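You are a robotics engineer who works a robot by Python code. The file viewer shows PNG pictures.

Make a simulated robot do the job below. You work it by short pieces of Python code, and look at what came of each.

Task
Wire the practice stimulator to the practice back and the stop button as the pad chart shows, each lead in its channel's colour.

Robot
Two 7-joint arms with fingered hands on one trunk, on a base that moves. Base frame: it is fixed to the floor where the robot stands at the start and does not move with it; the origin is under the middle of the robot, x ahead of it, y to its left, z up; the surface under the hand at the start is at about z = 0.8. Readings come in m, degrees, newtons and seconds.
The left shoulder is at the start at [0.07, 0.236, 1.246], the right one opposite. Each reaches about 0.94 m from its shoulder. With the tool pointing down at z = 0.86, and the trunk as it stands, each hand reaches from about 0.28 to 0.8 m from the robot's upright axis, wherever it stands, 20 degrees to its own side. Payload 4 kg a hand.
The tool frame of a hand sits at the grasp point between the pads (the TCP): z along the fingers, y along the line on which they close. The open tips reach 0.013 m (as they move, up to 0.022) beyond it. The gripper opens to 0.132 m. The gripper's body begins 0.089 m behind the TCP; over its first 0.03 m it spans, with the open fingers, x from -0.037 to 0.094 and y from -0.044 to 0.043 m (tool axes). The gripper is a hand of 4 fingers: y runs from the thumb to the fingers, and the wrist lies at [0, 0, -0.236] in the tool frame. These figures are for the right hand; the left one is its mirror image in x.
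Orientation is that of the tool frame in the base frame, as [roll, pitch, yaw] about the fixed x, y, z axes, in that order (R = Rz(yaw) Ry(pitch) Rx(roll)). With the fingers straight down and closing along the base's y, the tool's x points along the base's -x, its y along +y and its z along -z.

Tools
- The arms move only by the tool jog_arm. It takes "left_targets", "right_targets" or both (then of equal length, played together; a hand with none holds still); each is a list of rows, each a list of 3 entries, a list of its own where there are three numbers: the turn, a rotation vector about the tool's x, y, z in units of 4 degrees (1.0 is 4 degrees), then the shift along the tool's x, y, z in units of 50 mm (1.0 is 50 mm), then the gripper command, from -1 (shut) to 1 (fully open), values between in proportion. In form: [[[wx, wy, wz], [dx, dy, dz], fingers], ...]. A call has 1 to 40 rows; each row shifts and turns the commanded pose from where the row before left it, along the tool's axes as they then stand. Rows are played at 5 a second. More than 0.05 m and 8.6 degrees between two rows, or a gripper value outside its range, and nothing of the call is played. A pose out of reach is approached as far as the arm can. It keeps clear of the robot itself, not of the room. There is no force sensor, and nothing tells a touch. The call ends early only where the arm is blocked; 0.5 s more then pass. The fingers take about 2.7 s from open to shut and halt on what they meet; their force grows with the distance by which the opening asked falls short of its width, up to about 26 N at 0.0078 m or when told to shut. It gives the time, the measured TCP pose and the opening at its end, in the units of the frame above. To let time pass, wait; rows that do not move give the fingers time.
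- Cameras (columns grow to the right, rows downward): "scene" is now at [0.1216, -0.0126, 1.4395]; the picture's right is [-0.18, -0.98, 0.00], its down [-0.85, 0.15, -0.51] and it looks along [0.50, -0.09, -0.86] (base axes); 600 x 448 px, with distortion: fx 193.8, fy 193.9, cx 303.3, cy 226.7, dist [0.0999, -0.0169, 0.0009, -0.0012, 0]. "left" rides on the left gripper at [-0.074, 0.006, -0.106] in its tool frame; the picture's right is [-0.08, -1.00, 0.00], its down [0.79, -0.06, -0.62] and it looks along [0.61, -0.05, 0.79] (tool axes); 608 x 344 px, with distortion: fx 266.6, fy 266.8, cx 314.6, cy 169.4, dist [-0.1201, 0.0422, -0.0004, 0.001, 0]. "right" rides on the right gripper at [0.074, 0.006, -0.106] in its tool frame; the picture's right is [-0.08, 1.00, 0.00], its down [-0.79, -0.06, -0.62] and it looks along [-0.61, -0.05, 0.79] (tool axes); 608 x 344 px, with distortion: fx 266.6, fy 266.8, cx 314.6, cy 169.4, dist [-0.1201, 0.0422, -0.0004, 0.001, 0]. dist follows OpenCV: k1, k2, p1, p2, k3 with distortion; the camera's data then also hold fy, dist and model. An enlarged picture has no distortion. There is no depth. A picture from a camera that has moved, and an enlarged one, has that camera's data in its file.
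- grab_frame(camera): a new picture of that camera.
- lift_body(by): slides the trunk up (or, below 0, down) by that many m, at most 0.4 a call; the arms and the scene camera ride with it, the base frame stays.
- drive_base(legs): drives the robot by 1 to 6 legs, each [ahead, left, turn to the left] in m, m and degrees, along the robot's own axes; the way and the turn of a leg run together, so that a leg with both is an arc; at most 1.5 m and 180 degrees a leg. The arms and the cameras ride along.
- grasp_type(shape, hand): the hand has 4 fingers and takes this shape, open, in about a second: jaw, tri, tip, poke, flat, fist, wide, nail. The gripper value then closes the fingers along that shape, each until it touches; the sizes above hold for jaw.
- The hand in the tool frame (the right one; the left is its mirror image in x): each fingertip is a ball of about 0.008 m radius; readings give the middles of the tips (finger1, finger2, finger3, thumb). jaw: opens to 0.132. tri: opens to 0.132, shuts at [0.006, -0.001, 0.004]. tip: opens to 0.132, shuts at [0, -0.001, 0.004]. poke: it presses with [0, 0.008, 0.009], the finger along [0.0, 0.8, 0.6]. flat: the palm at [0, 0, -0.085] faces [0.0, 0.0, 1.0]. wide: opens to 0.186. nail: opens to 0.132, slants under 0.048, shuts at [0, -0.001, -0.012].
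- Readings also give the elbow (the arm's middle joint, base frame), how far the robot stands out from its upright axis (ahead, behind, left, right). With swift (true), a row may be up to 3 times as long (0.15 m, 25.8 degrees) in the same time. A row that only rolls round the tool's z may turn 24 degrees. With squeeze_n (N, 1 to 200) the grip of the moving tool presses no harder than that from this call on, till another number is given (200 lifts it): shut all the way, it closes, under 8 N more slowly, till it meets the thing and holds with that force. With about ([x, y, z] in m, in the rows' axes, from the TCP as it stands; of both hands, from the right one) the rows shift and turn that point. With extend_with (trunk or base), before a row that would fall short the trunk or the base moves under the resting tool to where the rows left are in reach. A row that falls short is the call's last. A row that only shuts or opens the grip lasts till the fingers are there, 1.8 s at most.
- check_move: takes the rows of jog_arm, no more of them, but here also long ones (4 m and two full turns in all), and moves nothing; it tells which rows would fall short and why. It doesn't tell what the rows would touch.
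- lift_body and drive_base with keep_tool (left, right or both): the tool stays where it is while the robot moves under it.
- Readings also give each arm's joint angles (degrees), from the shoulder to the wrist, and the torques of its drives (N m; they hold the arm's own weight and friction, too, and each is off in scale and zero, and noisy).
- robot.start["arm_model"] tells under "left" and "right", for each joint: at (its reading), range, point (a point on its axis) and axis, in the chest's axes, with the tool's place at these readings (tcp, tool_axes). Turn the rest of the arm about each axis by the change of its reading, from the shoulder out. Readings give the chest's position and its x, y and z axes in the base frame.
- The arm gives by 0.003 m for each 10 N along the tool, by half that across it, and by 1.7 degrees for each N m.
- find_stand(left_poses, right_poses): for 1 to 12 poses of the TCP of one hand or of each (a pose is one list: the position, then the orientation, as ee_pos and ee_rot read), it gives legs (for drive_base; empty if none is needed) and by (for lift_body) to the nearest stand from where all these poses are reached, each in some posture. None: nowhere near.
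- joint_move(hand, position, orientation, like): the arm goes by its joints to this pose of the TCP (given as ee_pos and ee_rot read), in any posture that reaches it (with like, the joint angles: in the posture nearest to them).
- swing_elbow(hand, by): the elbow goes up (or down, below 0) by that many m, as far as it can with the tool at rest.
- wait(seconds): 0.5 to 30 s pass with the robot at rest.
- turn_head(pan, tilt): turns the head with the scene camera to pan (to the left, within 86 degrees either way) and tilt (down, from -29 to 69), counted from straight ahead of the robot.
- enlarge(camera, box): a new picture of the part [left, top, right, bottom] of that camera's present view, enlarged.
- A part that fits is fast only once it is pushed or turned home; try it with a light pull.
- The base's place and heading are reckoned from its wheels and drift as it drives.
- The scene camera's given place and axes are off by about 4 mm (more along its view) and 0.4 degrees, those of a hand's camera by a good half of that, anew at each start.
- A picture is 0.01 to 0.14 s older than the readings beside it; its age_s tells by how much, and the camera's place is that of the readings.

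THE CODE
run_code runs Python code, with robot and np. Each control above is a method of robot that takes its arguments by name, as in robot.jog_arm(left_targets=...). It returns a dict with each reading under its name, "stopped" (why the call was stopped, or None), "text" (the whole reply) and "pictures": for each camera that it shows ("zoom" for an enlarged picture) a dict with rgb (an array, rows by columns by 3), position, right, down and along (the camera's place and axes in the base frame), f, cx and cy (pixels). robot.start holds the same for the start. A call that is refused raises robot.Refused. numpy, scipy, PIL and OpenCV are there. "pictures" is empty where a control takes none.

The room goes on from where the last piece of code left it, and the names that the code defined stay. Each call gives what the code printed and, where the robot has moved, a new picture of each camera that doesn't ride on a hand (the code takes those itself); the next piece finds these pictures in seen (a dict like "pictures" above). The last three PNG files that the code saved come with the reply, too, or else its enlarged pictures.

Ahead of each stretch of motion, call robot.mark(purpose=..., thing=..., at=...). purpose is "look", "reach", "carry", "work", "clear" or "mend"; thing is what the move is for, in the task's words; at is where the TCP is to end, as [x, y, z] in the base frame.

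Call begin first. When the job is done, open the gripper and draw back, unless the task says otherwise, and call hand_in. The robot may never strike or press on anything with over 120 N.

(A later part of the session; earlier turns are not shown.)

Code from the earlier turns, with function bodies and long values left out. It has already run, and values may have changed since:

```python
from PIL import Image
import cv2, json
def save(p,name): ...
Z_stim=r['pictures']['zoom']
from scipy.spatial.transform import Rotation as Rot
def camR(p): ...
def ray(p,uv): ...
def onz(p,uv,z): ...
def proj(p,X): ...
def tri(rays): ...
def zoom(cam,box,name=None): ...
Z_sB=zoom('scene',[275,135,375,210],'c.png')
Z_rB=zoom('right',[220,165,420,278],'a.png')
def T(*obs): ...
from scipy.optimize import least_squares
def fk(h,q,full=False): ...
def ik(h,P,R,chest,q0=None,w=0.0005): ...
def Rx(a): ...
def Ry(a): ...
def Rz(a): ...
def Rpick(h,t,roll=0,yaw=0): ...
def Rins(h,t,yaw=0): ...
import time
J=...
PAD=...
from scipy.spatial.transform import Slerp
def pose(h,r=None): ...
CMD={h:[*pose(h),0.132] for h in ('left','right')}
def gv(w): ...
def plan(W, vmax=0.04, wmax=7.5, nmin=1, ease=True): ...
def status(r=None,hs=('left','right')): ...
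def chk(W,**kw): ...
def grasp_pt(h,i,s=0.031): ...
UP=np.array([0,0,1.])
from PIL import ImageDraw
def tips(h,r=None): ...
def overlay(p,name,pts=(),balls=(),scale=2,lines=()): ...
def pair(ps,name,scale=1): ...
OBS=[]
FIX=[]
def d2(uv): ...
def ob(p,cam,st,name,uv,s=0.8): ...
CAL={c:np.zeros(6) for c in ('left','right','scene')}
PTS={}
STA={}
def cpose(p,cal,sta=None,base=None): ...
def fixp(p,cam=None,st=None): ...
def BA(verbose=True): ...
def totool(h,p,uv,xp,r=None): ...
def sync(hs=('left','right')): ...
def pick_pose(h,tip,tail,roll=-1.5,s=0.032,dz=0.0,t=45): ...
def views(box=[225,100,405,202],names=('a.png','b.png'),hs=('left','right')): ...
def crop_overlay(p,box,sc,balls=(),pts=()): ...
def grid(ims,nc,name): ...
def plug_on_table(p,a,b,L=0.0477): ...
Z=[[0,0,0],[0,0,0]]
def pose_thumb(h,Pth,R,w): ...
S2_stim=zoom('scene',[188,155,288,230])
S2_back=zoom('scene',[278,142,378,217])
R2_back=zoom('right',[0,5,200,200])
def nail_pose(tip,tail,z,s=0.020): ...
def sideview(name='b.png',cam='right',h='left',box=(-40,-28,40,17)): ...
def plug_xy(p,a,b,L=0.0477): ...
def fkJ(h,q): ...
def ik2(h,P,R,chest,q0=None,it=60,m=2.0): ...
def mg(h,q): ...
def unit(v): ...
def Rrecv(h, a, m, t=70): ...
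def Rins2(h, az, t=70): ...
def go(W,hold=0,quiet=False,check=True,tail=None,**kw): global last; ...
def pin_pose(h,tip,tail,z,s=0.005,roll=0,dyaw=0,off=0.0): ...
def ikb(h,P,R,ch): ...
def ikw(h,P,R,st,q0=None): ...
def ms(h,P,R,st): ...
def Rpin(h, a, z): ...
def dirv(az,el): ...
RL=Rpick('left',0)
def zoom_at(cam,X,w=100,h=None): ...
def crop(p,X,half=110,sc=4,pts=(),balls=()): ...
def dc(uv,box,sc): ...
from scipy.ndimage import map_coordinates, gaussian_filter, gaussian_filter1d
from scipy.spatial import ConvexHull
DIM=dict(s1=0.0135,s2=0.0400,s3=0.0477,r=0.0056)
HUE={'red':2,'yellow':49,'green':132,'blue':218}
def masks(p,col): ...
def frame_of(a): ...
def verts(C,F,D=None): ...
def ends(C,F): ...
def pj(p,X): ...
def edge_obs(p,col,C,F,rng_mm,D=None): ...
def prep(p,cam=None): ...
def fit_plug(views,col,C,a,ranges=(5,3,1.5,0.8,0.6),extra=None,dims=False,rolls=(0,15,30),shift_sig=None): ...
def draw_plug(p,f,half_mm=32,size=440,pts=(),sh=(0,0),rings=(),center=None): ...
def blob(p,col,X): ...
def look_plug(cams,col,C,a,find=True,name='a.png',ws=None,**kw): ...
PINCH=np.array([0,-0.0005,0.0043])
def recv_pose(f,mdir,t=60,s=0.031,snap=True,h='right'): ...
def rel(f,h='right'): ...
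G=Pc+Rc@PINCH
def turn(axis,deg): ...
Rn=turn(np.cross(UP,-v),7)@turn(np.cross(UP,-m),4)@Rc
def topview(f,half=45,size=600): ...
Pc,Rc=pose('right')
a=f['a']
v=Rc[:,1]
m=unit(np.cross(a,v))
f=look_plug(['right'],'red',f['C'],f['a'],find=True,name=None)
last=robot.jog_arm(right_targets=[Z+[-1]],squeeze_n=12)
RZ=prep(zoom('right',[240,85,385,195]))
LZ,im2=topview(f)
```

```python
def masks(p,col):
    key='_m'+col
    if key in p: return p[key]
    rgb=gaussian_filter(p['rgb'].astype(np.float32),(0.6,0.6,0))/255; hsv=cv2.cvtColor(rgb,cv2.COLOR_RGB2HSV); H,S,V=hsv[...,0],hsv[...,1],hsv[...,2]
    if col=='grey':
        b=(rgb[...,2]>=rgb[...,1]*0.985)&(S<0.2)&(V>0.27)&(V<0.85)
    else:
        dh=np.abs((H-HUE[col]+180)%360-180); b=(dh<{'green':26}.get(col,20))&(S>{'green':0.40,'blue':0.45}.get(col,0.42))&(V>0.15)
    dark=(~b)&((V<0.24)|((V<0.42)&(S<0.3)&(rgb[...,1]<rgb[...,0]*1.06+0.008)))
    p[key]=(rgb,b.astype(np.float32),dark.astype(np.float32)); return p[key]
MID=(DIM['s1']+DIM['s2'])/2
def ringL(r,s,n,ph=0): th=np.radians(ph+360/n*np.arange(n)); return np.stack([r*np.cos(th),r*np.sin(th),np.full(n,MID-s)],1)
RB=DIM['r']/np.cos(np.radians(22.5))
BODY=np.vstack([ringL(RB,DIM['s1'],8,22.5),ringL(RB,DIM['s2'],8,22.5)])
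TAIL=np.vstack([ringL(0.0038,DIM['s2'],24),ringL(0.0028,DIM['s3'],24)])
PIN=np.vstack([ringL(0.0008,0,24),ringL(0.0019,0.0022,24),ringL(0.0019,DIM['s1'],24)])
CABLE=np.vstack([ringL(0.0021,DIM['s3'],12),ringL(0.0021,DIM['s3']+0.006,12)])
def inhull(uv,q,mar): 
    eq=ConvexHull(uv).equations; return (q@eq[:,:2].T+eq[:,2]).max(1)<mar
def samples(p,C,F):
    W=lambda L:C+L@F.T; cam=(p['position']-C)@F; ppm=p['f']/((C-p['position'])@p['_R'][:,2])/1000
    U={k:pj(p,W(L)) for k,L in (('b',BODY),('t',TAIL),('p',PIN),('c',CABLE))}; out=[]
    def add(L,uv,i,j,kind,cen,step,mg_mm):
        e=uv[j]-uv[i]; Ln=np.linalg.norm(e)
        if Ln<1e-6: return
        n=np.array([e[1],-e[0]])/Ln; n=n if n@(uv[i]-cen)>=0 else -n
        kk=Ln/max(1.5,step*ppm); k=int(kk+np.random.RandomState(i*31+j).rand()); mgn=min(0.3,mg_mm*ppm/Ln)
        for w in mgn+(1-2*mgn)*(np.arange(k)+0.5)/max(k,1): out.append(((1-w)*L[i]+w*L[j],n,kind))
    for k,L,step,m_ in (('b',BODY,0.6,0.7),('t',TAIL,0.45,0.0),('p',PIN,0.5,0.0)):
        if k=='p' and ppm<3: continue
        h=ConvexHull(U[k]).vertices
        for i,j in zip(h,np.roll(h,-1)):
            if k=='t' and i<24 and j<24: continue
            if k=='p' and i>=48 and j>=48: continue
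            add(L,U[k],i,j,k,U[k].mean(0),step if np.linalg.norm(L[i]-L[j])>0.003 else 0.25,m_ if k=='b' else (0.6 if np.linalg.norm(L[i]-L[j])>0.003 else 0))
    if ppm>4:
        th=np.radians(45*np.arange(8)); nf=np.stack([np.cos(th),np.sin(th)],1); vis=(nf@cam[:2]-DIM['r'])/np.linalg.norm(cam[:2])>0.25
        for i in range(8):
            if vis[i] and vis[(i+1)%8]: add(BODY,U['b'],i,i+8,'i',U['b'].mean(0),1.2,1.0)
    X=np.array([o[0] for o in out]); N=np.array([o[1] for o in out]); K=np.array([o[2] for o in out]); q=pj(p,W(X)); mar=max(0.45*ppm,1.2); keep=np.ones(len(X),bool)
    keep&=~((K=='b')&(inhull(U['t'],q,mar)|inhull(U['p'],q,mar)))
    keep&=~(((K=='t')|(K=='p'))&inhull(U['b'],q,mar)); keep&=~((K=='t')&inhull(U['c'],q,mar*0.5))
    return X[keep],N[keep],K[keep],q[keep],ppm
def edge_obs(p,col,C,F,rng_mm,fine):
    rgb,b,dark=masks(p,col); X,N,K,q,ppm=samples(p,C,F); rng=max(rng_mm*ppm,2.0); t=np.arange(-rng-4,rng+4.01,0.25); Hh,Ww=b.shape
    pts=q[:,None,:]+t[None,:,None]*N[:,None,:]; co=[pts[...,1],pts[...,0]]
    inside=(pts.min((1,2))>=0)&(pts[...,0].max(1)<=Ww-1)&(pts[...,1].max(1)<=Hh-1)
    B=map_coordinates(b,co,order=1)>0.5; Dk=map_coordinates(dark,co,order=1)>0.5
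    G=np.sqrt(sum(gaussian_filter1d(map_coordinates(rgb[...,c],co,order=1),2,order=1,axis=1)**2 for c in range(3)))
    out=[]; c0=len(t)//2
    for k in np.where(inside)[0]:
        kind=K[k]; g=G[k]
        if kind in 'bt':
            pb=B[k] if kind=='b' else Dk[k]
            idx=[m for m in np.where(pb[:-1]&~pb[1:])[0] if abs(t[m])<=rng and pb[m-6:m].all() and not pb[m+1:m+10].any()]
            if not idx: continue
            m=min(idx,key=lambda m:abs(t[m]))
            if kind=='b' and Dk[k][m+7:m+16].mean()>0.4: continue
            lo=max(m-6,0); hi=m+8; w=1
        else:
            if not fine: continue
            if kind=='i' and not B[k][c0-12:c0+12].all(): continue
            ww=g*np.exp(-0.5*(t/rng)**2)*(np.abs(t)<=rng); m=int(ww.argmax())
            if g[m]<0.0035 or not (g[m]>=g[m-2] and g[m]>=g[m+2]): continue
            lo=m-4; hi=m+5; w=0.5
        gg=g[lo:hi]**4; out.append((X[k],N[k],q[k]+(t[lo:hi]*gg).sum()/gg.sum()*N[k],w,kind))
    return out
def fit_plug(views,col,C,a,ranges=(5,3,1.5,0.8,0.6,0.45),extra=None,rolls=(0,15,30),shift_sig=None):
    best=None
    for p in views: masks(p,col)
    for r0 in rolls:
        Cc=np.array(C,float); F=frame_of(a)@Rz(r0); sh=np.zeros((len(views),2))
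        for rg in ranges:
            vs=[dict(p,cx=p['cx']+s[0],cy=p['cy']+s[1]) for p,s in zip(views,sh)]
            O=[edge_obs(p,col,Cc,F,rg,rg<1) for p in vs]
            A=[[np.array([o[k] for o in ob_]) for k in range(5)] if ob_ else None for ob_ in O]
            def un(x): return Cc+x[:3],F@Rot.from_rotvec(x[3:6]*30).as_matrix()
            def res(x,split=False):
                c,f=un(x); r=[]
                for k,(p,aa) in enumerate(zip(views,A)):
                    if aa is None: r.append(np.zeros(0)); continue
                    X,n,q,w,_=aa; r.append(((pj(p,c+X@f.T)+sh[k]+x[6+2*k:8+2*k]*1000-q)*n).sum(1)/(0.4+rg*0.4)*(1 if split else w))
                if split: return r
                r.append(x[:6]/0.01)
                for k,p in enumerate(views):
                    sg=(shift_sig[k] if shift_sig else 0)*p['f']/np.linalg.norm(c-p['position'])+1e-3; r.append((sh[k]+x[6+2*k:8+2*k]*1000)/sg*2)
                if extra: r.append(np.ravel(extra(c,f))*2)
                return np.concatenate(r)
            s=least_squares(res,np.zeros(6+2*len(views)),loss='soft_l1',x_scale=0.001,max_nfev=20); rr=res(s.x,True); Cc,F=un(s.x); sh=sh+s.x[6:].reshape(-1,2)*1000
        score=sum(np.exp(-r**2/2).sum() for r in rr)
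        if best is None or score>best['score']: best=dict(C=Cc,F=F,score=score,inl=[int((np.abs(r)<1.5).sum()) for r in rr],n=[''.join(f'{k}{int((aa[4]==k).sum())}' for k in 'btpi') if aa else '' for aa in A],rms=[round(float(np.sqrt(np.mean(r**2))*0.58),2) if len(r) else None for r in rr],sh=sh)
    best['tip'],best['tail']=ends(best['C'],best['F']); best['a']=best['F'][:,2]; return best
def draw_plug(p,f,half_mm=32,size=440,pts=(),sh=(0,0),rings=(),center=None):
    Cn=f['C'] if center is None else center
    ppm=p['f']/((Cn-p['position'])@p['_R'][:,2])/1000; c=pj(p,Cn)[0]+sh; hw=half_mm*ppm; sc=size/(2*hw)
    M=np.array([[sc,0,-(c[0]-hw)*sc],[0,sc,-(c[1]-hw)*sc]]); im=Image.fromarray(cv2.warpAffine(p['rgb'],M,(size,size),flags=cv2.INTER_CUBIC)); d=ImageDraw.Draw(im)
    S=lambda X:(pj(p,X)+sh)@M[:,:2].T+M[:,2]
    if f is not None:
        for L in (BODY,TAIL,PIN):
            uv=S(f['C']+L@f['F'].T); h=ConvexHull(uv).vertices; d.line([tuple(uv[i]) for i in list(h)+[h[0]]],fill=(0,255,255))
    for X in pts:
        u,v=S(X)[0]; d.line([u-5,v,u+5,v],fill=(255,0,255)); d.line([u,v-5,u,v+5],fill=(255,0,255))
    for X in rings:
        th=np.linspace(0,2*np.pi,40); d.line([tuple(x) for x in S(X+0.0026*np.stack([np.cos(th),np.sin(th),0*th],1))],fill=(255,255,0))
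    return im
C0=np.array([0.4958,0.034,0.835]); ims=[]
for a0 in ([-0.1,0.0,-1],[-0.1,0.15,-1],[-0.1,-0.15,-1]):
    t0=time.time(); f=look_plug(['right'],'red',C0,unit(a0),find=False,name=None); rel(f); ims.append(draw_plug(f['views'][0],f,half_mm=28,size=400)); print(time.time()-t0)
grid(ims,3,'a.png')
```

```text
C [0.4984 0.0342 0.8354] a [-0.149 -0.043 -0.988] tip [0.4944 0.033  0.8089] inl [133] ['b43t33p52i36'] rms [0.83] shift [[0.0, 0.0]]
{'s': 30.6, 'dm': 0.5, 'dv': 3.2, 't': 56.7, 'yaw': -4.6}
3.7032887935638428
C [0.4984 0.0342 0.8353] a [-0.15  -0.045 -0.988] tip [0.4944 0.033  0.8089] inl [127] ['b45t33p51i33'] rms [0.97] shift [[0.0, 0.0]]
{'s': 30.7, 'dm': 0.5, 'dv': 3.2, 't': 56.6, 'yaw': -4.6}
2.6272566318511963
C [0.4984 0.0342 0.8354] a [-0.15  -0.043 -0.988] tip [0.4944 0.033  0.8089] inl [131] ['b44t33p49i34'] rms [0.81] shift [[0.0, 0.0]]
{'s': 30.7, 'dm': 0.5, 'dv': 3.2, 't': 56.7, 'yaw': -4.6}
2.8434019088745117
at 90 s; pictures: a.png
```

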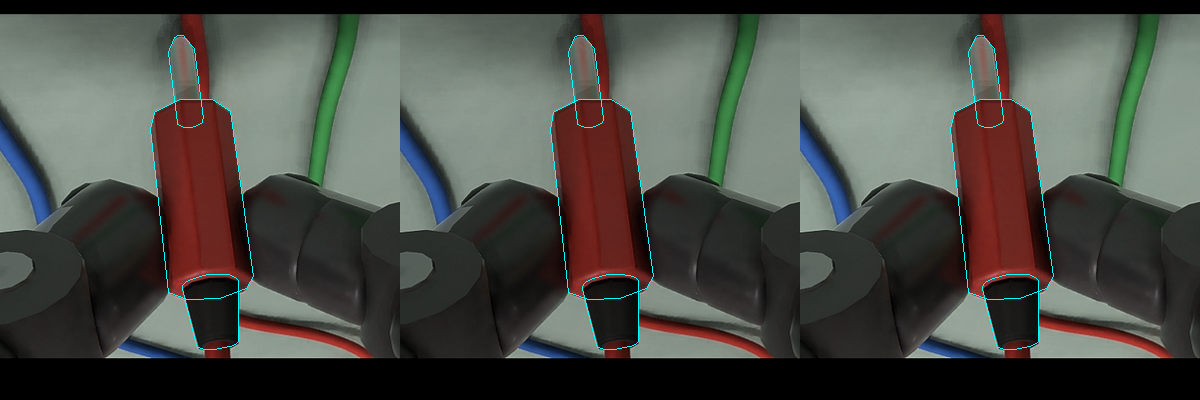

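```python
def ring_find(p,X,search_mm=4,cam=None):
    # p is a prepared picture; returns the pixel of the ring's centre near the 3D guess X
    if '_g' not in p: p['_g']=gaussian_filter(p['rgb'].astype(np.float32).mean(2),0.6)
    g=p['_g']; th=np.linspace(0,2*np.pi,32,endpoint=False); u=np.stack([np.cos(th),np.sin(th),0*th],1); c=pj(p,X)[0]
    ppm=p['f']/((X-p['position'])@p['_R'][:,2])/1000
    rings=[pj(p,X+r*u)-c for r in (0.0013,0.00265,0.0042)]
    def sc(cs):
        v=[map_coordinates(g,[cs[:,None,1]+r[None,:,1],cs[:,None,0]+r[None,:,0]],order=1,mode='nearest') for r in rings]
        return np.clip(v[1]-v[2],-40,60).mean(1)+0.5*np.clip(v[1]-v[0],0,60).mean(1)-0.3*np.clip(v[2]-130,0,100).mean(1)
    best=c
    for rad,st in ((search_mm*ppm,max(0.5,0.15*ppm)),(max(1,0.3*ppm),0.1)):
        o=np.arange(-rad,rad+1e-6,st); cs=best+np.stack(np.meshgrid(o,o),-1).reshape(-1,2); s=sc(cs); best=cs[s.argmax()]
    return best,float(s.max())
JK={'J'+k:np.array([*v,0.84]) for k,v in J.items()}
for k in ('4B','3B'): PTS['P'+k]=np.array([PAD[k][0]-0.001,PAD[k][1]+0.002,0.8505])
p=prep(S2_stim,'scene')
for k,uv in {'STOP':(236,477),'1A':(396,301),'2A':(542,281),'3A':(687,260),'4A':(829,239),'1B':(394,454),'2B':(547,431),'3B':(698,409),'4B':(847,387)}.items(): PTS['J'+k]=onz(p,d2(uv),0.845)
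NAMES=[n for n in PTS if n[0] in 'JP']
def add_rings(p0,cam,st,names,search=4,thr=14,s=0.6,verbose=True):
    p=prep(p0,cam); got={}
    for n in names:
        c=pj(p,PTS[n])[0]; H,Wd=p['rgb'].shape[:2]
        if (PTS[n]-p['position'])@p['along']<0.03 or not(10<c[0]<Wd-10 and 10<c[1]<H-10): continue
        uv,q=ring_find(p,PTS[n],search)
        if q>thr: ob(p0,cam,st,n,uv,s)
        got[n]=(round(q),(uv-c).round(1).tolist())
    if verbose: print(cam,st,got)
OBS[:]=[o for o in OBS if o[3][0] not in 'PJ']
add_rings(S2_stim,'scene','st2',NAMES); add_rings(S2_back,'scene','st2',NAMES); add_rings(R2_back,'right','st2',NAMES)
add_rings(Z_sB,'scene','start',['P1A','P2B','P1B','P2A','P3A','P4A','PSTOP']); add_rings(Z_rB,'right','start',NAMES); add_rings(Z_stim,'scene','start',['JSTOP','J1B','J3A','J4A','J4B','PSTOP'],search=7)
S4a=zoom_at('scene',np.array([0.77,0.14,0.845]),100); S4b=zoom_at('scene',np.array([0.77,-0.2,0.845]),100)
L4=[zoom_at('left',np.array(X),130) for X in ([0.77,0.1,0.845],[0.77,-0.2,0.845])]
grid([Image.fromarray(p['rgb']) for p in (S4a,S4b,*L4)],2,'a.png')
```

```text
scene st2 {'JSTOP': (88, [-0.7, -0.0]), 'J1A': (87, [-0.2, -0.3]), 'J2A': (84, [-0.0, -0.4]), 'J3A': (84, [-0.2, -0.3]), 'J4A': (83, [0.0, 0.1]), 'J1B': (90, [-0.1, -0.3]), 'J2B': (89, [-0.5, 0.2]), 'J3B': (89, [-0.4, -0.2]), 'J4B': (89, [-0.1, -0.1])}
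scene st2 {'P1A': (54, [0.4, -3.3]), 'P1B': (66, [0.5, -1.9]), 'P2A': (66, [1.6, -3.4]), 'P2B': (62, [0.3, -3.4]), 'P3A': (73, [0.7, -1.9]), 'P4A': (72, [0.3, -1.9]), 'PSTOP': (76, [0.6, -2.6]), 'P4B': (72, [0.6, -0.4]), 'P3B': (75, [-0.6, -0.8])}
right st2 {'P1B': (72, [-2.4, 0.5]), 'P3A': (84, [-2.4, 0.1]), 'P4A': (84, [-1.3, 0.4]), 'P4B': (86, [-0.9, 0.3]), 'P3B': (87, [-0.6, 1.3])}
scene start {'P1A': (60, [0.1, -3.0]), 'P2B': (53, [0.1, -3.0]), 'P1B': (57, [0.4, -1.6]), 'P2A': (56, [1.4, -3.0]), 'P3A': (64, [0.6, -1.8]), 'P4A': (63, [0.1, -1.7]), 'PSTOP': (68, [0.5, -2.3])}
right start {'P1A': (61, [-1.5, 4.0]), 'P1B': (70, [-0.8, 2.8]), 'P2A': (70, [-2.2, 4.3]), 'P2B': (58, [-0.9, 4.3]), 'P3A': (89, [-1.2, 2.7]), 'P4A': (85, [-0.6, 2.5]), 'P4B': (66, [-0.6, 1.3]), 'P3B': (80, [0.4, 2.0])}
scene start {'JSTOP': (81, [0.6, -2.0]), 'J1B': (80, [0.6, -2.0]), 'J3A': (71, [0.1, -1.7]), 'J4A': (69, [0.2, -1.2]), 'J4B': (80, [-0.3, -1.7]), 'PSTOP': (67, [0.4, -2.4])}
at 90 s; pictures: a.png
```

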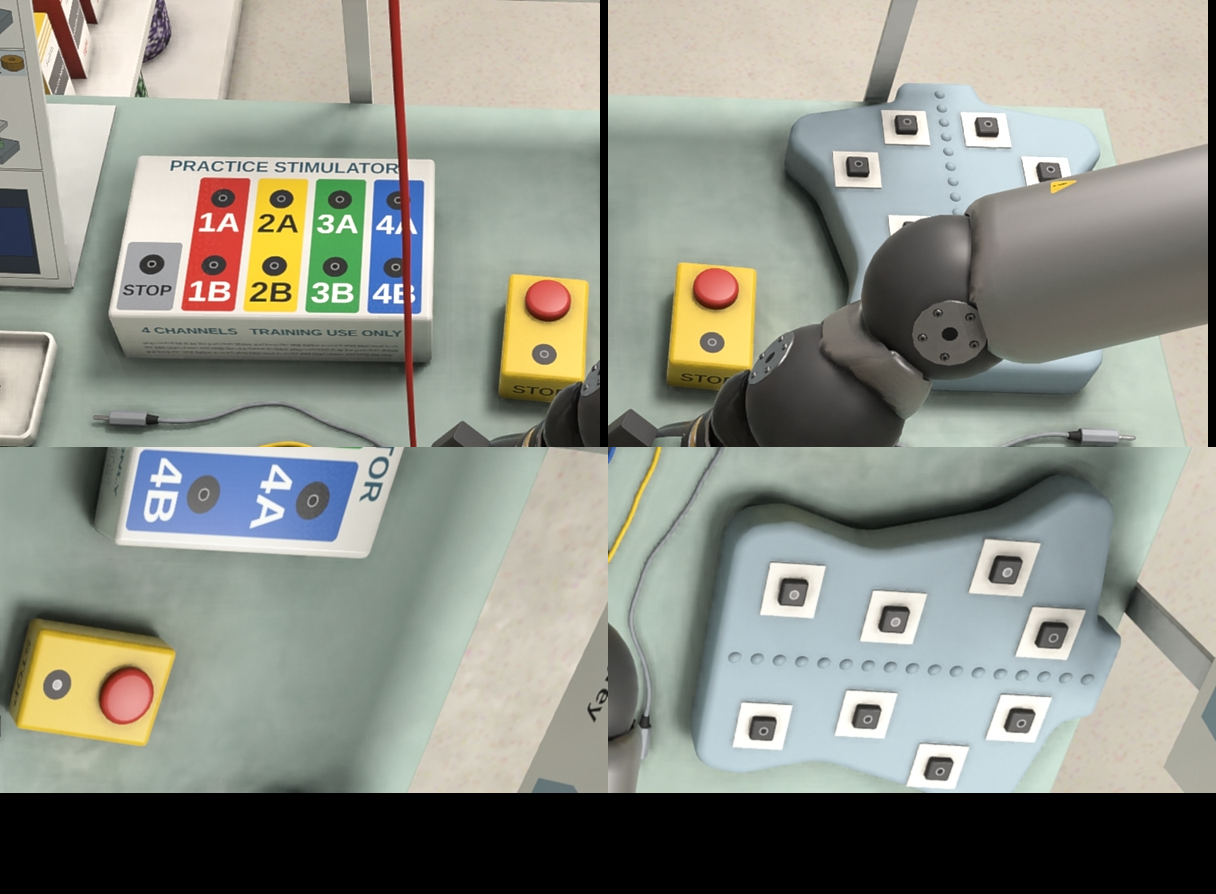

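```python
add_rings(S4a,'scene','top1',['JSTOP','J1A','J2A','J3A','J1B','J2B','J3B','PSTOP'],search=8); add_rings(S4b,'scene','top1',['P1A','P2B','P1B','PSTOP'],search=8)
add_rings(L4[0],'left','top1',['J4A','J4B'],search=10,thr=10,s=1.0); add_rings(L4[1],'left','top1',[n for n in NAMES if n[0]=='P'],search=10,thr=10,s=1.0)
BASEOF={'start':0,'hover1':1,'pre1':1,'st2':1}
def BA(verbose=True):
    names=sorted({o[3] for o in OBS}); sts=sorted({(o[1],o[2]) for o in OBS}); cams=['left','right','scene']; NB=max(BASEOF.values())+1
    zi=18+3*NB; i0=zi+3
    x0=np.r_[np.concatenate([CAL[c] for c in cams]),np.concatenate([BASES.get(k,np.zeros(3)) for k in range(NB)]),0.8055,0.85,0.845,np.concatenate([STA.get(s,np.zeros(6)) for s in sts]),np.concatenate([PTS[n] for n in names])]
    i1=i0+6*len(sts); si={s:i0+6*k for k,s in enumerate(sts)}; ni={n:i1+3*k for k,n in enumerate(names)}
    groups={}
    for o in OBS: groups.setdefault(id(o[0]),[]).append(o)
    G=[(g[0][0],g[0][1],g[0][2],camR(g[0][0]),np.array([[ni[a[3]]+k for k in range(3)] for a in g]),np.array([a[4] for a in g]),np.array([a[5] for a in g])[:,None],[a[3] for a in g]) for g in groups.values()]
    zn=[n for n in names if n[0] in 'lrPJ' and n!='PSTOP']; za=np.array([ni[n]+2 for n in zn]); zb=np.array([zi+{'l':0,'r':0,'P':1,'J':2}[n[0]] for n in zn])
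    rv=lambda w:cv2.Rodrigues(np.ascontiguousarray(w))[0]
    def res(x,split=False):
        cal={c:x[6*k:6*k+6] for k,c in enumerate(cams)}; RC={c:rv(cal[c][3:]) for c in cams}; out=[]; lab=[]
        for p,cam,st,R,ix,uv,sg,nm in G:
            j=si[cam,st]; o=p['position']+R@cal[cam][:3]+x[j:j+3]; R=rv(x[j+3:j+6])@R@RC[cam]
            if st in BASEOF: b=x[18+3*BASEOF[st]:21+3*BASEOF[st]]; B=rv(np.array([0,0,b[2]])); o=B@o+[b[0],b[1],0]; R=B@R
            c=(x[ix]-o)@R; e=(c[:,:2]/c[:,2:]*p['f']+[p['cx'],p['cy']]-uv)/sg; out.append(e.ravel())
            if split: lab+=[(cam,st,a,ee.round(1)) for a,ee in zip(nm,e)]
        if split: return lab
        for p,cam,st,X,uv,s in FIX:
            o,R=cpose(p,cal[cam]); c=(X-o)@R; out.append((c[:2]-(uv-[p['cx'],p['cy']])/p['f']*c[2])/s)
        for c in cams: out.append(cal[c]/(np.array([.004,.004,.006,.007,.007,.007]) if c=='scene' else np.array([.0022,.0022,.003,.0045,.0045,.0045])))
        out.append(x[18:zi]/np.tile([.004,.004,.01],NB)); out.append(x[i0:i1]/np.tile([.0004,.0004,.0004,.0012,.0012,.0012],len(sts)))
        out.append((x[za]-x[zb])/0.0002); out.append([(x[zi]-0.8053)/0.0007])
        return np.concatenate(out)
    s=least_squares(res,x0,x_scale=0.001,loss='soft_l1',f_scale=2,max_nfev=25); x=s.x
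    sd=np.sqrt(np.diag(np.linalg.pinv(s.jac.T@s.jac)))
    for k,c in enumerate(cams): CAL[c]=x[6*k:6*k+6]
    for k in range(NB): BASES[k]=x[18+3*k:21+3*k]
    for q in sts: STA[q]=x[si[q]:si[q]+6]
    for n in names: PTS[n]=x[ni[n]:ni[n]+3]
    if verbose:
        print('cost',round(s.cost,1),len(s.fun),'base',x[18:zi],'z',x[zi:i0],sd[zi:i0])
        for k,c in enumerate(cams): print(c,(CAL[c][:3]*1000).round(1),np.degrees(CAL[c][3:]).round(2),'sd',(sd[6*k:6*k+3]*1000).round(1),np.degrees(sd[6*k+3:6*k+6]).round(2))
        print([l for l in res(x,True) if np.abs(l[3]).max()>2.5])
BASES={}
BA()
for n in NAMES: print(n,PTS[n])
```

```text
scene top1 {'JSTOP': (85, [-4.0, 5.2]), 'J1A': (71, [-4.1, 4.7]), 'J2A': (69, [-4.3, 4.2]), 'J3A': (71, [-4.6, 4.1]), 'J1B': (83, [-3.9, 4.8]), 'J2B': (82, [-4.3, 4.7]), 'J3B': (86, [-4.5, 4.3]), 'PSTOP': (61, [-4.3, -2.5])}
scene top1 {'P1A': (46, [-4.9, -4.4]), 'P2B': (57, [-5.0, -5.0]), 'P1B': (48, [-4.8, -2.8]), 'PSTOP': (64, [-4.2, -2.6])}
left top1 {'J4A': (83, [-12.6, -13.6]), 'J4B': (75, [-13.1, -13.3])}
left top1 {'P1A': (71, [12.1, -10.7]), 'P1B': (68, [9.3, -12.0]), 'P2A': (72, [10.2, -7.8]), 'P2B': (72, [11.9, -9.5]), 'P3A': (69, [7.5, -10.6]), 'P4A': (69, [6.4, -11.0]), 'P4B': (72, [6.3, -10.1]), 'P3B': (73, [6.1, -10.3])}
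cost 23.9 464 base [-0.0011  0.0007  0.0054  0.      0.0006  0.0052] z [0.8058 0.8492 0.8584] [0.0006 0.001  0.0016]
left [1.5 1.7 0.7] [-0.13 -0.05 -0.12] sd [0.5 0.5 0.7] [0.12 0.11 0.11]
right [1.8 0.9 3.1] [-0.01 -0.02  0.1 ] sd [0.5 0.5 0.6] [0.11 0.11 0.1 ]
scene [-3.1  1.   1.8] [ 0.15  0.12 -0.17] sd [1.9 1.4 0.9] [0.13 0.14 0.08]
[]
P1A [ 0.869  -0.2018  0.8491]
P1B [ 0.8237 -0.1601  0.8492]
P2A [ 0.8247 -0.3082  0.8492]
P2B [ 0.8695 -0.2658  0.8492]
P3A [ 0.762  -0.1985  0.8492]
P4A [ 0.692  -0.1849  0.8492]
PSTOP [ 0.6647 -0.0469  0.835 ]
P4B [ 0.7625 -0.2706  0.8492]
P3B [ 0.6927 -0.285   0.8492]
JSTOP [0.7143 0.2393 0.8584]
J1A [0.7775 0.196  0.8584]
J2A [0.7788 0.152  0.8584]
J3A [0.7802 0.108  0.8584]
J4A [0.7815 0.064  0.8584]
J1B [0.7156 0.1942 0.8584]
J2B [0.7168 0.1504 0.8584]
J3B [0.7182 0.1063 0.8584]
J4B [0.7195 0.0622 0.8584]
at 90 s; pictures: none, as the robot has not moved
```

```python
def chain(pts,n=5):
    o=[]
    for a_,b_ in zip(pts[:-1],pts[1:]):
        for w in np.linspace(0,1,n): o.append((1-w)*np.array(a_,float)+w*np.array(b_,float))
    return o
HS=chain([(0,-17,3,9.7),(0,-27,-15,10.5),(0,-46,-43,12),(0,-35,-95,14)])+chain([(0,14,5,8.3),(0,29,-12,9),(0,40,-44,10.5),(0,28,-95,11)])
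for sx in (-23,23):
    HS+=chain([(sx,90,-1,8.3),(sx,76,-24,9),(sx,55,-52,10.5),(sx,28,-95,11)])+chain([(sx,103,-12,8.3),(sx,83,-31,9),(sx,61,-56,10.5)])
HS+=[np.array([x,y,-110,26.]) for x in (-14,14) for y in (-20,0,20)]+chain([(40,0,-135,9),(83,6,-112,19)])+chain([(0,0,-150,45),(0,0,-236,55),(0,0,-290,55)])+[np.array([-50,-10,-118,16.])]
HS=np.array(HS)/1000
def hand_at(P,R): return P+HS[:,:3]@R.T,HS[:,3]
def clear(name,az,standing,t=57,s=0.031):
    R=Rins2('right',az,t); G=PTS[name]+UP*(s-0.014); X,r=hand_at(G-R@PINCH,R); cam=G+R@np.array([0.074,0.006,-0.11])
    hard=soft=los=1.0
    for n in standing:
        b=PTS[n]; dxy=np.linalg.norm(X[:,:2]-b[:2],axis=1)
        hard=min(hard,(np.hypot(dxy,np.maximum(0,X[:,2]-b[2]-0.028))-r-0.006).min())
        soft=min(soft,(np.hypot(dxy,np.maximum(0,X[:,2]-b[2]-0.055))-r-0.003).min())
        L=PTS[name]+np.outer(np.linspace(0.05,1,30),cam-PTS[name]); los=min(los,(np.hypot(np.linalg.norm(L[:,:2]-b[:2],axis=1),np.maximum(0,L[:,2]-b[2]-0.04))-0.006).min())
    btn=np.array([0.705,-0.047,0.845]); hard=min(hard,(np.hypot(np.maximum(0,np.linalg.norm(X[:,:2]-btn[:2],axis=1)-0.018),np.maximum(0,X[:,2]-btn[2]))-r).min()-0.003)
    m=(X[:,0]>0.67)&(X[:,0]<0.82)&(X[:,1]>0.03)&(X[:,1]<0.27)
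    if name[0]=='P' and m.any(): hard=min(hard,(X[m,2]-r[m]-0.858).min())
    return hard*1000,soft*1000,los*1000
ST=(0.105,0,12.6,1.351); AZS=np.arange(-20,141,10)
REACH={n:[ikw('right',PTS[n]+UP*0.03,Rins2('right',az,57),ST) for az in AZS] for n in NAMES}
REACH={n:np.array([e<1 and mg('right',q)>4 for q,e in v]) for n,v in REACH.items()}
print({n:(int(AZS[v].min()),int(AZS[v].max())) for n,v in REACH.items()})
import itertools
def evalorder(order):
    out=[]; sp=[]; sj=[]
    for k in order:
        row=[]
        for n,stn in (('P'+k,sp),('J'+k,sj)):
            c=[(min(h,15)+min(s_,10)*0.7+min(l,8)*0.5-0.02*abs(az-50),az,h,s_,l) for az,ok in zip(AZS,REACH[n]) if ok for h,s_,l in [clear(n,az,sp+sj)]]
            row.append(max(c))
        sp.append('P'+k); sj.append('J'+k); out.append(row)
    return out
res=[]
for ch in itertools.product('AB',repeat=4):
    o={'A':'B','B':'A'}; r_,g_,y_,b_=ch
    order=['1'+r_,'3'+g_,'2'+y_,'4'+b_,'3'+o[g_],'1'+o[r_],'4'+o[b_],'2'+o[y_],'STOP']; e=evalorder(order)
    res.append((min(x[0] for row in e for x in row),order,e))
res.sort(key=lambda x:-x[0])
for sc,order,e in res[:6]:
    print(round(sc,1),' '.join(f'{k}:P{r[0][1]}({min(r[0][2],99):.0f},{min(r[0][3],99):.0f},{min(r[0][4],99):.0f})J{r[1][1]}({min(r[1][2],99):.0f},{min(r[1][3],99):.0f},{min(r[1][4],99):.0f})' for k,r in zip(order,e)))
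```

```text
{'P1A': (10, 140), 'P1B': (-20, 140), 'P2A': (0, 140), 'P2B': (10, 140), 'P3A': (-20, 140), 'P4A': (-20, 140), 'PSTOP': (-20, 120), 'P4B': (-20, 140), 'P3B': (-20, 140), 'JSTOP': (-20, 110), 'J1A': (-10, 110), 'J2A': (-20, 130), 'J3A': (-20, 140), 'J4A': (-20, 140), 'J1B': (-20, 120), 'J2B': (-20, 140), 'J3B': (-20, 140), 'J4B': (-20, 120)}
20.2 1A:P50(94,99,99)J50(99,99,99) 3A:P50(55,85,99)J50(30,32,86) 2A:P40(25,25,99)J20(16,15,13) 4B:P50(32,34,69)J50(62,65,76) 3B:P50(50,53,71)J20(16,15,12) 1B:P40(17,12,13)J50(29,21,61) 4A:P50(39,32,70)J-20(16,11,44) 2B:P70(10,9,21)J20(16,15,12) STOP:P80(12,46,99)J20(16,15,13)
20.2 1A:P50(94,99,99)J50(99,99,99) 3B:P50(99,99,99)J50(90,93,99) 2A:P50(37,38,93)J40(21,17,7) 4B:P60(27,12,13)J50(19,22,42) 3A:P80(22,14,66)J60(15,6,7) 1B:P40(17,12,13)J50(29,21,61) 4A:P50(39,32,70)J-20(16,11,44) 2B:P70(10,9,21)J20(16,15,12) STOP:P80(12,46,99)J20(16,15,13)
20.2 1B:P50(36,99,99)J50(99,99,99) 3A:P50(55,60,73)J20(29,31,99) 2A:P40(25,25,99)J130(19,22,6) 4B:P50(32,34,69)J50(53,55,76) 3B:P50(50,53,71)J20(16,15,12) 1A:P110(24,10,15)J110(13,16,20) 4A:P50(39,32,70)J-20(16,11,44) 2B:P70(10,9,21)J20(16,15,12) STOP:P80(12,46,99)J20(16,15,13)
9.6 1A:P50(94,99,99)J50(99,99,99) 3A:P50(55,85,99)J50(30,32,86) 2A:P40(25,25,99)J20(16,15,13) 4A:P50(44,47,70)J50(19,22,42) 3B:P50(35,38,98)J50(38,39,61) 1B:P40(17,12,13)J50(29,21,61) 4B:P0(5,2,58)J50(19,22,42) 2B:P70(10,9,21)J20(16,15,12) STOP:P80(12,46,99)J20(16,15,13)
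9.6 1A:P50(94,99,99)J50(99,99,99) 3B:P50(99,99,99)J50(90,93,99) 2A:P50(37,38,93)J40(21,17,7) 4A:P50(39,32,74)J0(24,26,73) 3A:P110(43,22,9)J-20(16,11,6) 1B:P40(17,12,13)J50(29,21,61) 4B:P0(5,2,58)J50(19,22,42) 2B:P70(10,9,21)J20(16,15,12) STOP:P80(12,46,99)J20(16,15,13)
9.6 1B:P50(36,99,99)J50(99,99,99) 3A:P50(55,60,73)J20(29,31,99) 2A:P40(25,25,99)J130(19,22,6) 4A:P50(44,47,70)J50(19,22,42) 3B:P50(35,38,98)J50(30,32,61) 1A:P110(24,10,15)J110(13,16,20) 4B:P0(5,2,58)J50(19,22,42) 2B:P70(10,9,21)J20(16,15,12) STOP:P80(12,46,99)J20(16,15,13)
at 90 s; pictures: none, as the robot has not moved
```

```python
import inspect
names=['zoom','zoom_at','prep','fixp','pj','proj','ray','onz','T','overlay','d2','grid','save','plug_xy','look_plug','fit_plug','draw_plug','rel','topview','ring_find','add_rings','BA','pose','tips','status','sync','plan','chk','go','gv','Rpick','Rrecv','Rins2','Rpin','recv_pose','pin_pose','turn','dirv','unit','ikw','ms','mg','sideview','clear']
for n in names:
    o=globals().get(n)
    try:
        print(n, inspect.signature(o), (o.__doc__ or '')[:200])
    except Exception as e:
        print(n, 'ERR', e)
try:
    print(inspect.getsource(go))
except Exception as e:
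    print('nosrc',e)
print(status())
print(PINCH, ST, CMD)
print({k:(v if k!='views' else len(v)) for k,v in f.items()})
```

```text
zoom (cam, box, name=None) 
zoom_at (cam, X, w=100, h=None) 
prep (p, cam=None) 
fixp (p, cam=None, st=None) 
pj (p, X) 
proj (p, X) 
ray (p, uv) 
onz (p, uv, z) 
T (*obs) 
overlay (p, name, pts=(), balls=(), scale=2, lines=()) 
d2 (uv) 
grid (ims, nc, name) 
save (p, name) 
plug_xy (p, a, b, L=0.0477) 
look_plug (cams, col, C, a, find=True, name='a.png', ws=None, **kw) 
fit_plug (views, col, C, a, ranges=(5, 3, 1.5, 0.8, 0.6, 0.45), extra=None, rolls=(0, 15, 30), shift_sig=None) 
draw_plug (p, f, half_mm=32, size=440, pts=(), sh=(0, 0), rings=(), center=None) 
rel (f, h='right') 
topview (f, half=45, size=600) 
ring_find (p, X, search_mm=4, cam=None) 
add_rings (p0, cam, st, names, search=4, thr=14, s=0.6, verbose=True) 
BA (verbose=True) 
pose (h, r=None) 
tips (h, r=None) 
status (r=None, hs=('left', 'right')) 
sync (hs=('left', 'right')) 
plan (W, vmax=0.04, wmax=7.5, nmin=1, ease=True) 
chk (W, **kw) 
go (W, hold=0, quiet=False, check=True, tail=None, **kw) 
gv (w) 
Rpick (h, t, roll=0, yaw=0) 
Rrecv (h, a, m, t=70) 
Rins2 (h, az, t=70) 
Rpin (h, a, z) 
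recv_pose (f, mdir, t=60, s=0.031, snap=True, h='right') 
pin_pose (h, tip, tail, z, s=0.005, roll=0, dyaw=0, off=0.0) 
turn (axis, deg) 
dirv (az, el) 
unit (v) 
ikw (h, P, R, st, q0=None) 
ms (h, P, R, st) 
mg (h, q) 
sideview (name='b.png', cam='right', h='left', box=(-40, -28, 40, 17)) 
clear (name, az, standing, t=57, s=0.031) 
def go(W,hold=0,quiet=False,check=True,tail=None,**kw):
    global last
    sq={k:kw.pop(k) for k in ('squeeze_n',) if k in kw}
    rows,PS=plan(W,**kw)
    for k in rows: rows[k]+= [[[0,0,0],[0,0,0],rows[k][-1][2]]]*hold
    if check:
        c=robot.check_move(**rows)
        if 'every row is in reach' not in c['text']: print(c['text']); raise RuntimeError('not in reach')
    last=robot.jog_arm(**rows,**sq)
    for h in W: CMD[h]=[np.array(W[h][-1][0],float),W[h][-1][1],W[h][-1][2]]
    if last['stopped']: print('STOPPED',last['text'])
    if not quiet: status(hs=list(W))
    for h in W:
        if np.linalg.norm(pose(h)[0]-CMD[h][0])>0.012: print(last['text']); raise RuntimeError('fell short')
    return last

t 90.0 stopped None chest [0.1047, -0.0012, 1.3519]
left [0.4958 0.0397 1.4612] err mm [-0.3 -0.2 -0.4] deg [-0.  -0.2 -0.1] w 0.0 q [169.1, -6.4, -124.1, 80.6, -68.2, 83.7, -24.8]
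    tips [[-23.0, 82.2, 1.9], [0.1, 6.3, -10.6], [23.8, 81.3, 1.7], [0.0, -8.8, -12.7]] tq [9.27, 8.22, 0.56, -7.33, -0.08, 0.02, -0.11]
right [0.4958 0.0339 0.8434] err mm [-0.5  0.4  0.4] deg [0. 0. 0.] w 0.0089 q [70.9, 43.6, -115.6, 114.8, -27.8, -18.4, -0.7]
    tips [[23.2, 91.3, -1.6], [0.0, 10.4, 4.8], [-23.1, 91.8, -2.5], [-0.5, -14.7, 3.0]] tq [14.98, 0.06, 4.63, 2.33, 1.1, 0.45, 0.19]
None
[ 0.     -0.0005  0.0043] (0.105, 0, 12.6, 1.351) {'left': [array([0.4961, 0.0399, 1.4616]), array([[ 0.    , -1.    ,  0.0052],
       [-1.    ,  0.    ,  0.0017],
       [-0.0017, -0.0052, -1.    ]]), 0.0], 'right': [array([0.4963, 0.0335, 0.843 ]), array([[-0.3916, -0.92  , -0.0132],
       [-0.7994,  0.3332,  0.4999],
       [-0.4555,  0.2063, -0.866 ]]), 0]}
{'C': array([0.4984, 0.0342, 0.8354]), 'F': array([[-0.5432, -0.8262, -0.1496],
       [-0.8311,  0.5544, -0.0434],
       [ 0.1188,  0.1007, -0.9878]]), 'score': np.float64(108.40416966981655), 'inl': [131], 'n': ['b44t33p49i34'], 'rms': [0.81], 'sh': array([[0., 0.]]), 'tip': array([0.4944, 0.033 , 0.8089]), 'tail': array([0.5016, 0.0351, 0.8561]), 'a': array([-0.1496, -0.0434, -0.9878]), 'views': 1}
at 90 s; pictures: none, as the robot has not moved
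```

```python
for c,n in (('scene','a.png'),('left','b.png'),('right','c.png')):
    p=robot.grab_frame(camera=c)['pictures'][c]; overlay(p,n)
print(robot.start.keys())
```

```text
dict_keys(['stopped', 'text', 't', 'left_ee_pos', 'left_ee_rot', 'left_grip_width', 'left_shape', 'left_fingertips', 'left_joint angles', 'left_joint torques', 'left_elbow', 'right_ee_pos', 'right_ee_rot', 'right_grip_width', 'right_shape', 'right_fingertips', 'right_joint angles', 'right_joint torques', 'right_elbow', 'trunk travel left (down, up)', 'robot x, y, heading', 'stands out', 'chest position', 'chest axes', 'head pan, tilt', 'pictures', 'arm_model'])
at 90 s; pictures: a.png, b.png, c.png
```

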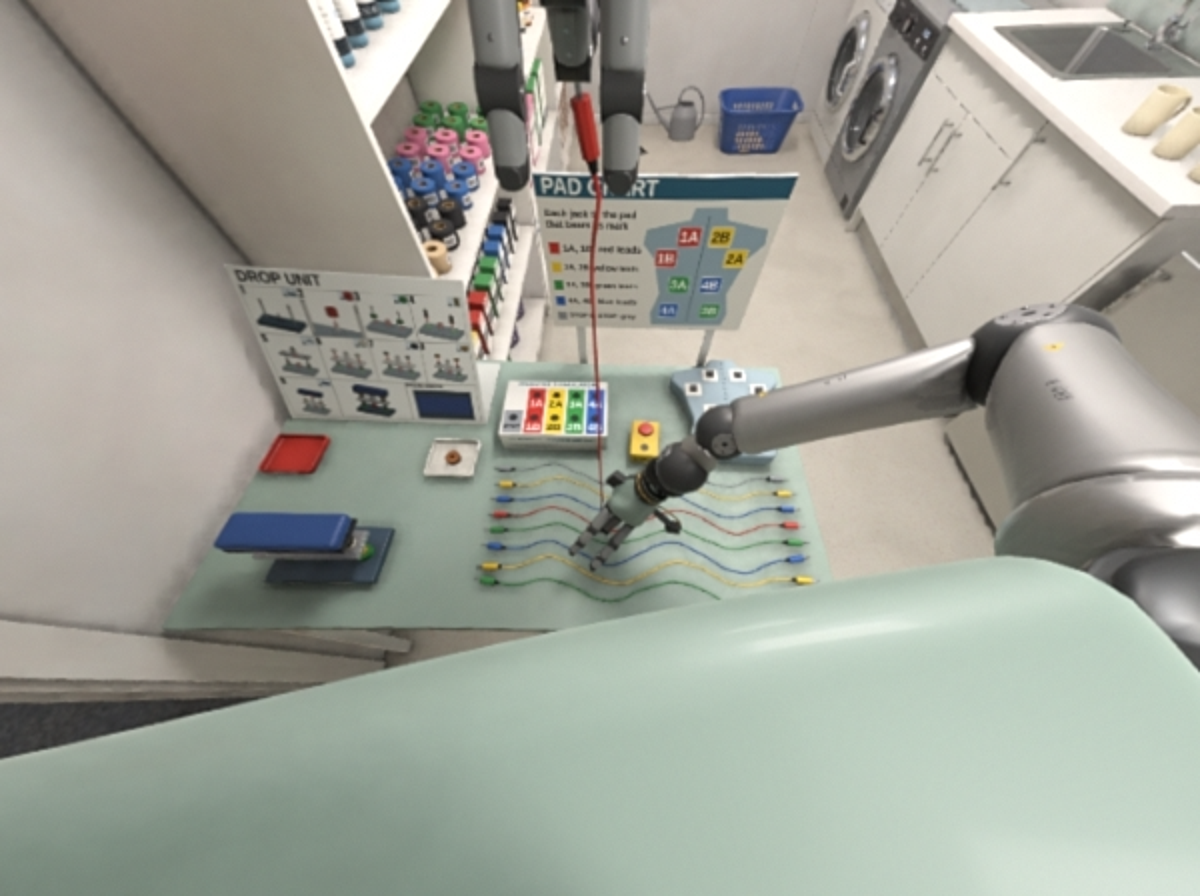

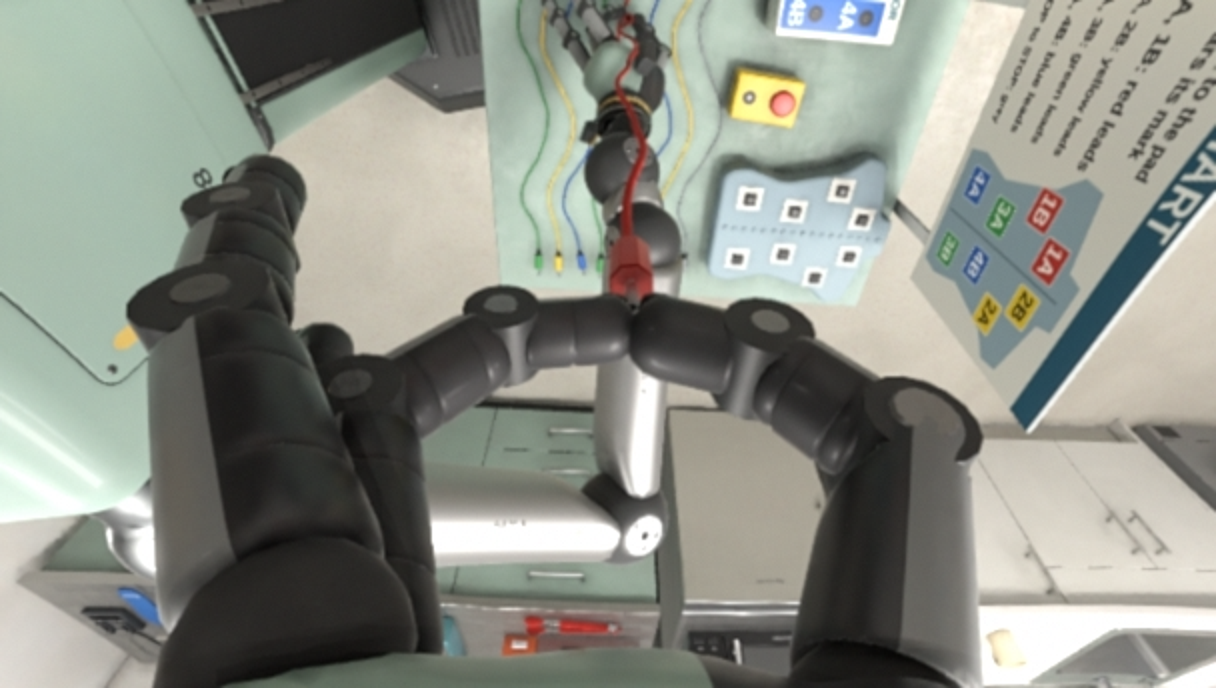

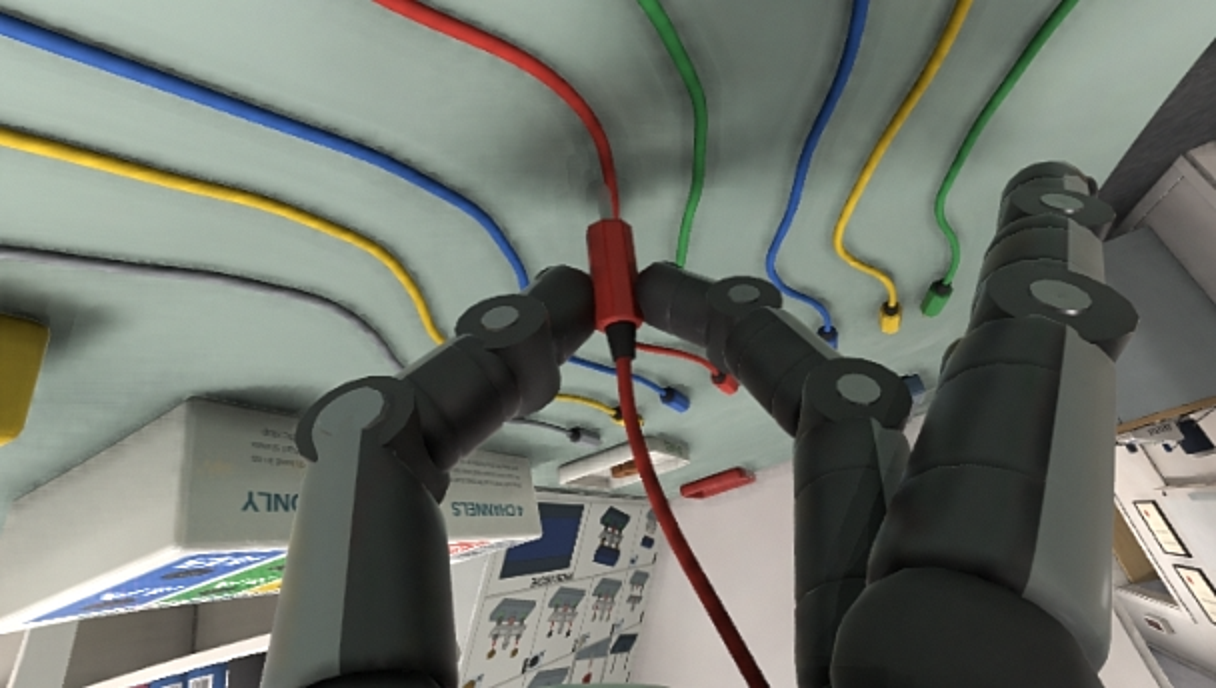

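```python
pS=fixp(robot.grab_frame(camera='scene')['pictures']['scene'],'scene'); pL=fixp(robot.grab_frame(camera='left')['pictures']['left'],'left')
print(T((pS,d2((740,329))),(pL,d2((912,264)))),T((pS,d2((797,175))),(pL,d2((1027,430)))))
def inhand(f,h='right'):
    P,R=pose(h); return dict(tip=R.T@(f['tip']-P),a=R.T@f['a'],F=R.T@f['F'],C=R.T@(f['C']-P))
def rot_to(u,v):
    c=np.cross(u,v); s=np.linalg.norm(c); return np.eye(3) if s<1e-9 else Rot.from_rotvec(c/s*np.arctan2(s,u@v)).as_matrix()
def ins_pose(H,X,az,h='right'):
    t=np.degrees(np.arcsin(H['a'][2])); R=Rins2(h,az,t); R=rot_to(R@H['a'],-UP)@R
    return X-R@H['tip'],R
H=inhand(f); print(H)
P1,R1=ins_pose(H,PTS['P1A']+UP*0.012,50); print(P1,R1)
X,r=hand_at(P1,R1); k=(X[:,0]+r).argmax(); print('max x',X[k],r[k],'min z',(X[:,2]-r).min(), len(X))
print(ikw('right',P1,R1,ST))
for p in ([0.56,0.06,1.22],[0.58,0.05,1.22],[0.6,0.03,1.25]): print(p,ikw('left',p,RL,ST,np.array(last['left_joint angles'])))
print(HS.round(3)[::6])
```

```text
(array([ 0.941 , -0.2481,  0.9085]), array([13.1, 13.1])) (array([ 0.9318, -0.249 ,  1.22  ]), array([0.7, 0.7]))
{'tip': array([ 0.0169, -0.0061,  0.0294]), 'a': array([ 0.5433, -0.0807,  0.8357]), 'F': array([[ 0.8231, -0.1655,  0.5433],
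       [ 0.2474,  0.9656, -0.0807],
       [-0.5112,  0.2008,  0.8357]]), 'C': array([ 0.0024, -0.004 ,  0.0071])}
[ 0.8655 -0.2004  0.8954] [[-0.6706 -0.6405  0.3741]
 [-0.5051  0.7637  0.4021]
 [-0.5433  0.0807 -0.8357]]
max x [ 0.8788 -0.2528  0.9277] 0.012 min z 0.8818583154791794 102
(array([ 70.5208,  50.8785, -94.2576,  64.8771, -36.0741,   8.6825, -10.4897]), np.float64(3.6066092632785513e-13))
[0.56, 0.06, 1.22] (array([ 133.5668,    3.015 , -111.7793,   97.0721,  -65.1332,   41.0206,   -7.9019]), np.float64(1.5769011154313971e-13))
[0.58, 0.05, 1.22] (array([ 132.88  ,   -0.3386, -113.3281,   91.2925,  -65.2861,   42.5215,  -10.5448]), np.float64(1.664211865404143e-13))
[0.6, 0.03, 1.25] (array([ 135.8899,   -6.0815, -115.9088,   81.9704,  -65.6139,   49.5467,  -14.3892]), np.float64(2.8903185115288095e-13))
[[ 0.    -0.017  0.003  0.01 ]
 [ 0.    -0.032 -0.022  0.011]
 [ 0.    -0.04  -0.069  0.013]
 [ 0.     0.025 -0.008  0.009]
 [ 0.     0.04  -0.044  0.01 ]
 [-0.023  0.09  -0.001  0.008]
 [-0.023  0.071 -0.031  0.009]
 [-0.023  0.042 -0.074  0.011]
 [-0.023  0.088 -0.026  0.009]
 [-0.023  0.061 -0.056  0.01 ]
 [ 0.023  0.076 -0.024  0.009]
 [ 0.023  0.048 -0.063  0.011]
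 [ 0.023  0.093 -0.022  0.009]
 [ 0.023  0.066 -0.05   0.01 ]
 [ 0.014  0.    -0.11   0.026]
 [ 0.083  0.006 -0.112  0.019]
 [ 0.     0.    -0.236  0.055]]
at 90 s; pictures: none, as the robot has not moved
```

```python
def slerp(Ra,Rb,u): return Slerp([0,1],Rot.from_matrix([Ra,Rb]))(u).as_matrix()
Rr=CMD['right'][1]
robot.mark(purpose='carry',thing='red lead, plug for pad 1A',at=P1.tolist())
W={'right':[(np.array([0.54,0.01,0.92]),slerp(Rr,R1,0.2),0),(np.array([0.78,-0.145,0.95]),slerp(Rr,R1,0.9),0),(P1,R1,0)],
   'left':[(np.array([0.505,0.042,1.42]),RL,0),(np.array([0.565,0.05,1.28]),RL,0),(np.array([0.58,0.05,1.23]),RL,0)]}
go(W,vmax=0.035)
P,R=pose('right')
f=look_plug(['right','scene'],'red',P+R@H['C'],R@H['a'],find=False)
print(inhand(f))
overlay(robot.grab_frame(camera='left')['pictures']['left'],'b.png')
overlay(robot.grab_frame(camera='right')['pictures']['right'],'c.png')
```

```text
t 93.9 stopped None chest [0.107, -0.0008, 1.3515]
right [ 0.8663 -0.2013  0.8932] err mm [ 0.8 -0.9 -2.2] deg [ 0.  -0.1  0. ] w 0.0089 q [78.9, 50.9, -110.1, 67.9, -27.7, 11.4, -2.3]
    tips [[22.7, 78.6, 4.6], [0.0, 10.4, 4.8], [-22.7, 83.1, 1.5], [-0.5, -14.7, 3.0]] tq [19.92, 1.17, 5.4, -1.03, 1.39, 0.2, 0.2]
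left [0.5778 0.0519 1.2306] err mm [-2.2  1.9  0.6] deg [ 0.2 -0.2 -0.1] w 0.0 q [137.4, -0.2, -115.9, 93.7, -60.5, 45.3, -7.8]
    tips [[-23.0, 82.2, 1.9], [0.1, 6.3, -10.6], [23.5, 82.4, 1.1], [0.0, -8.8, -12.7]] tq [16.35, 5.11, 5.5, -5.28, -0.15, 0.0, -0.1]
C [ 0.8575 -0.2078  0.8919] a [ 0.06   0.072 -0.996] tip [ 0.8591 -0.2058  0.8652] inl [57, 0] ['b10t16p30i35', ''] rms [1.53, None] shift [[-0.0, -0.0], [0.0, 0.0]]
{'tip': array([ 0.0223, -0.0011,  0.0188]), 'a': array([ 0.4657, -0.0631,  0.8827]), 'F': array([[ 0.7714,  0.4337,  0.4657],
       [-0.4599,  0.8857, -0.0631],
       [-0.4398, -0.1655,  0.8827]]), 'C': array([ 0.0099,  0.0006, -0.0048])}
at 94 s; pictures: scene, a.png, b.png, c.png
```

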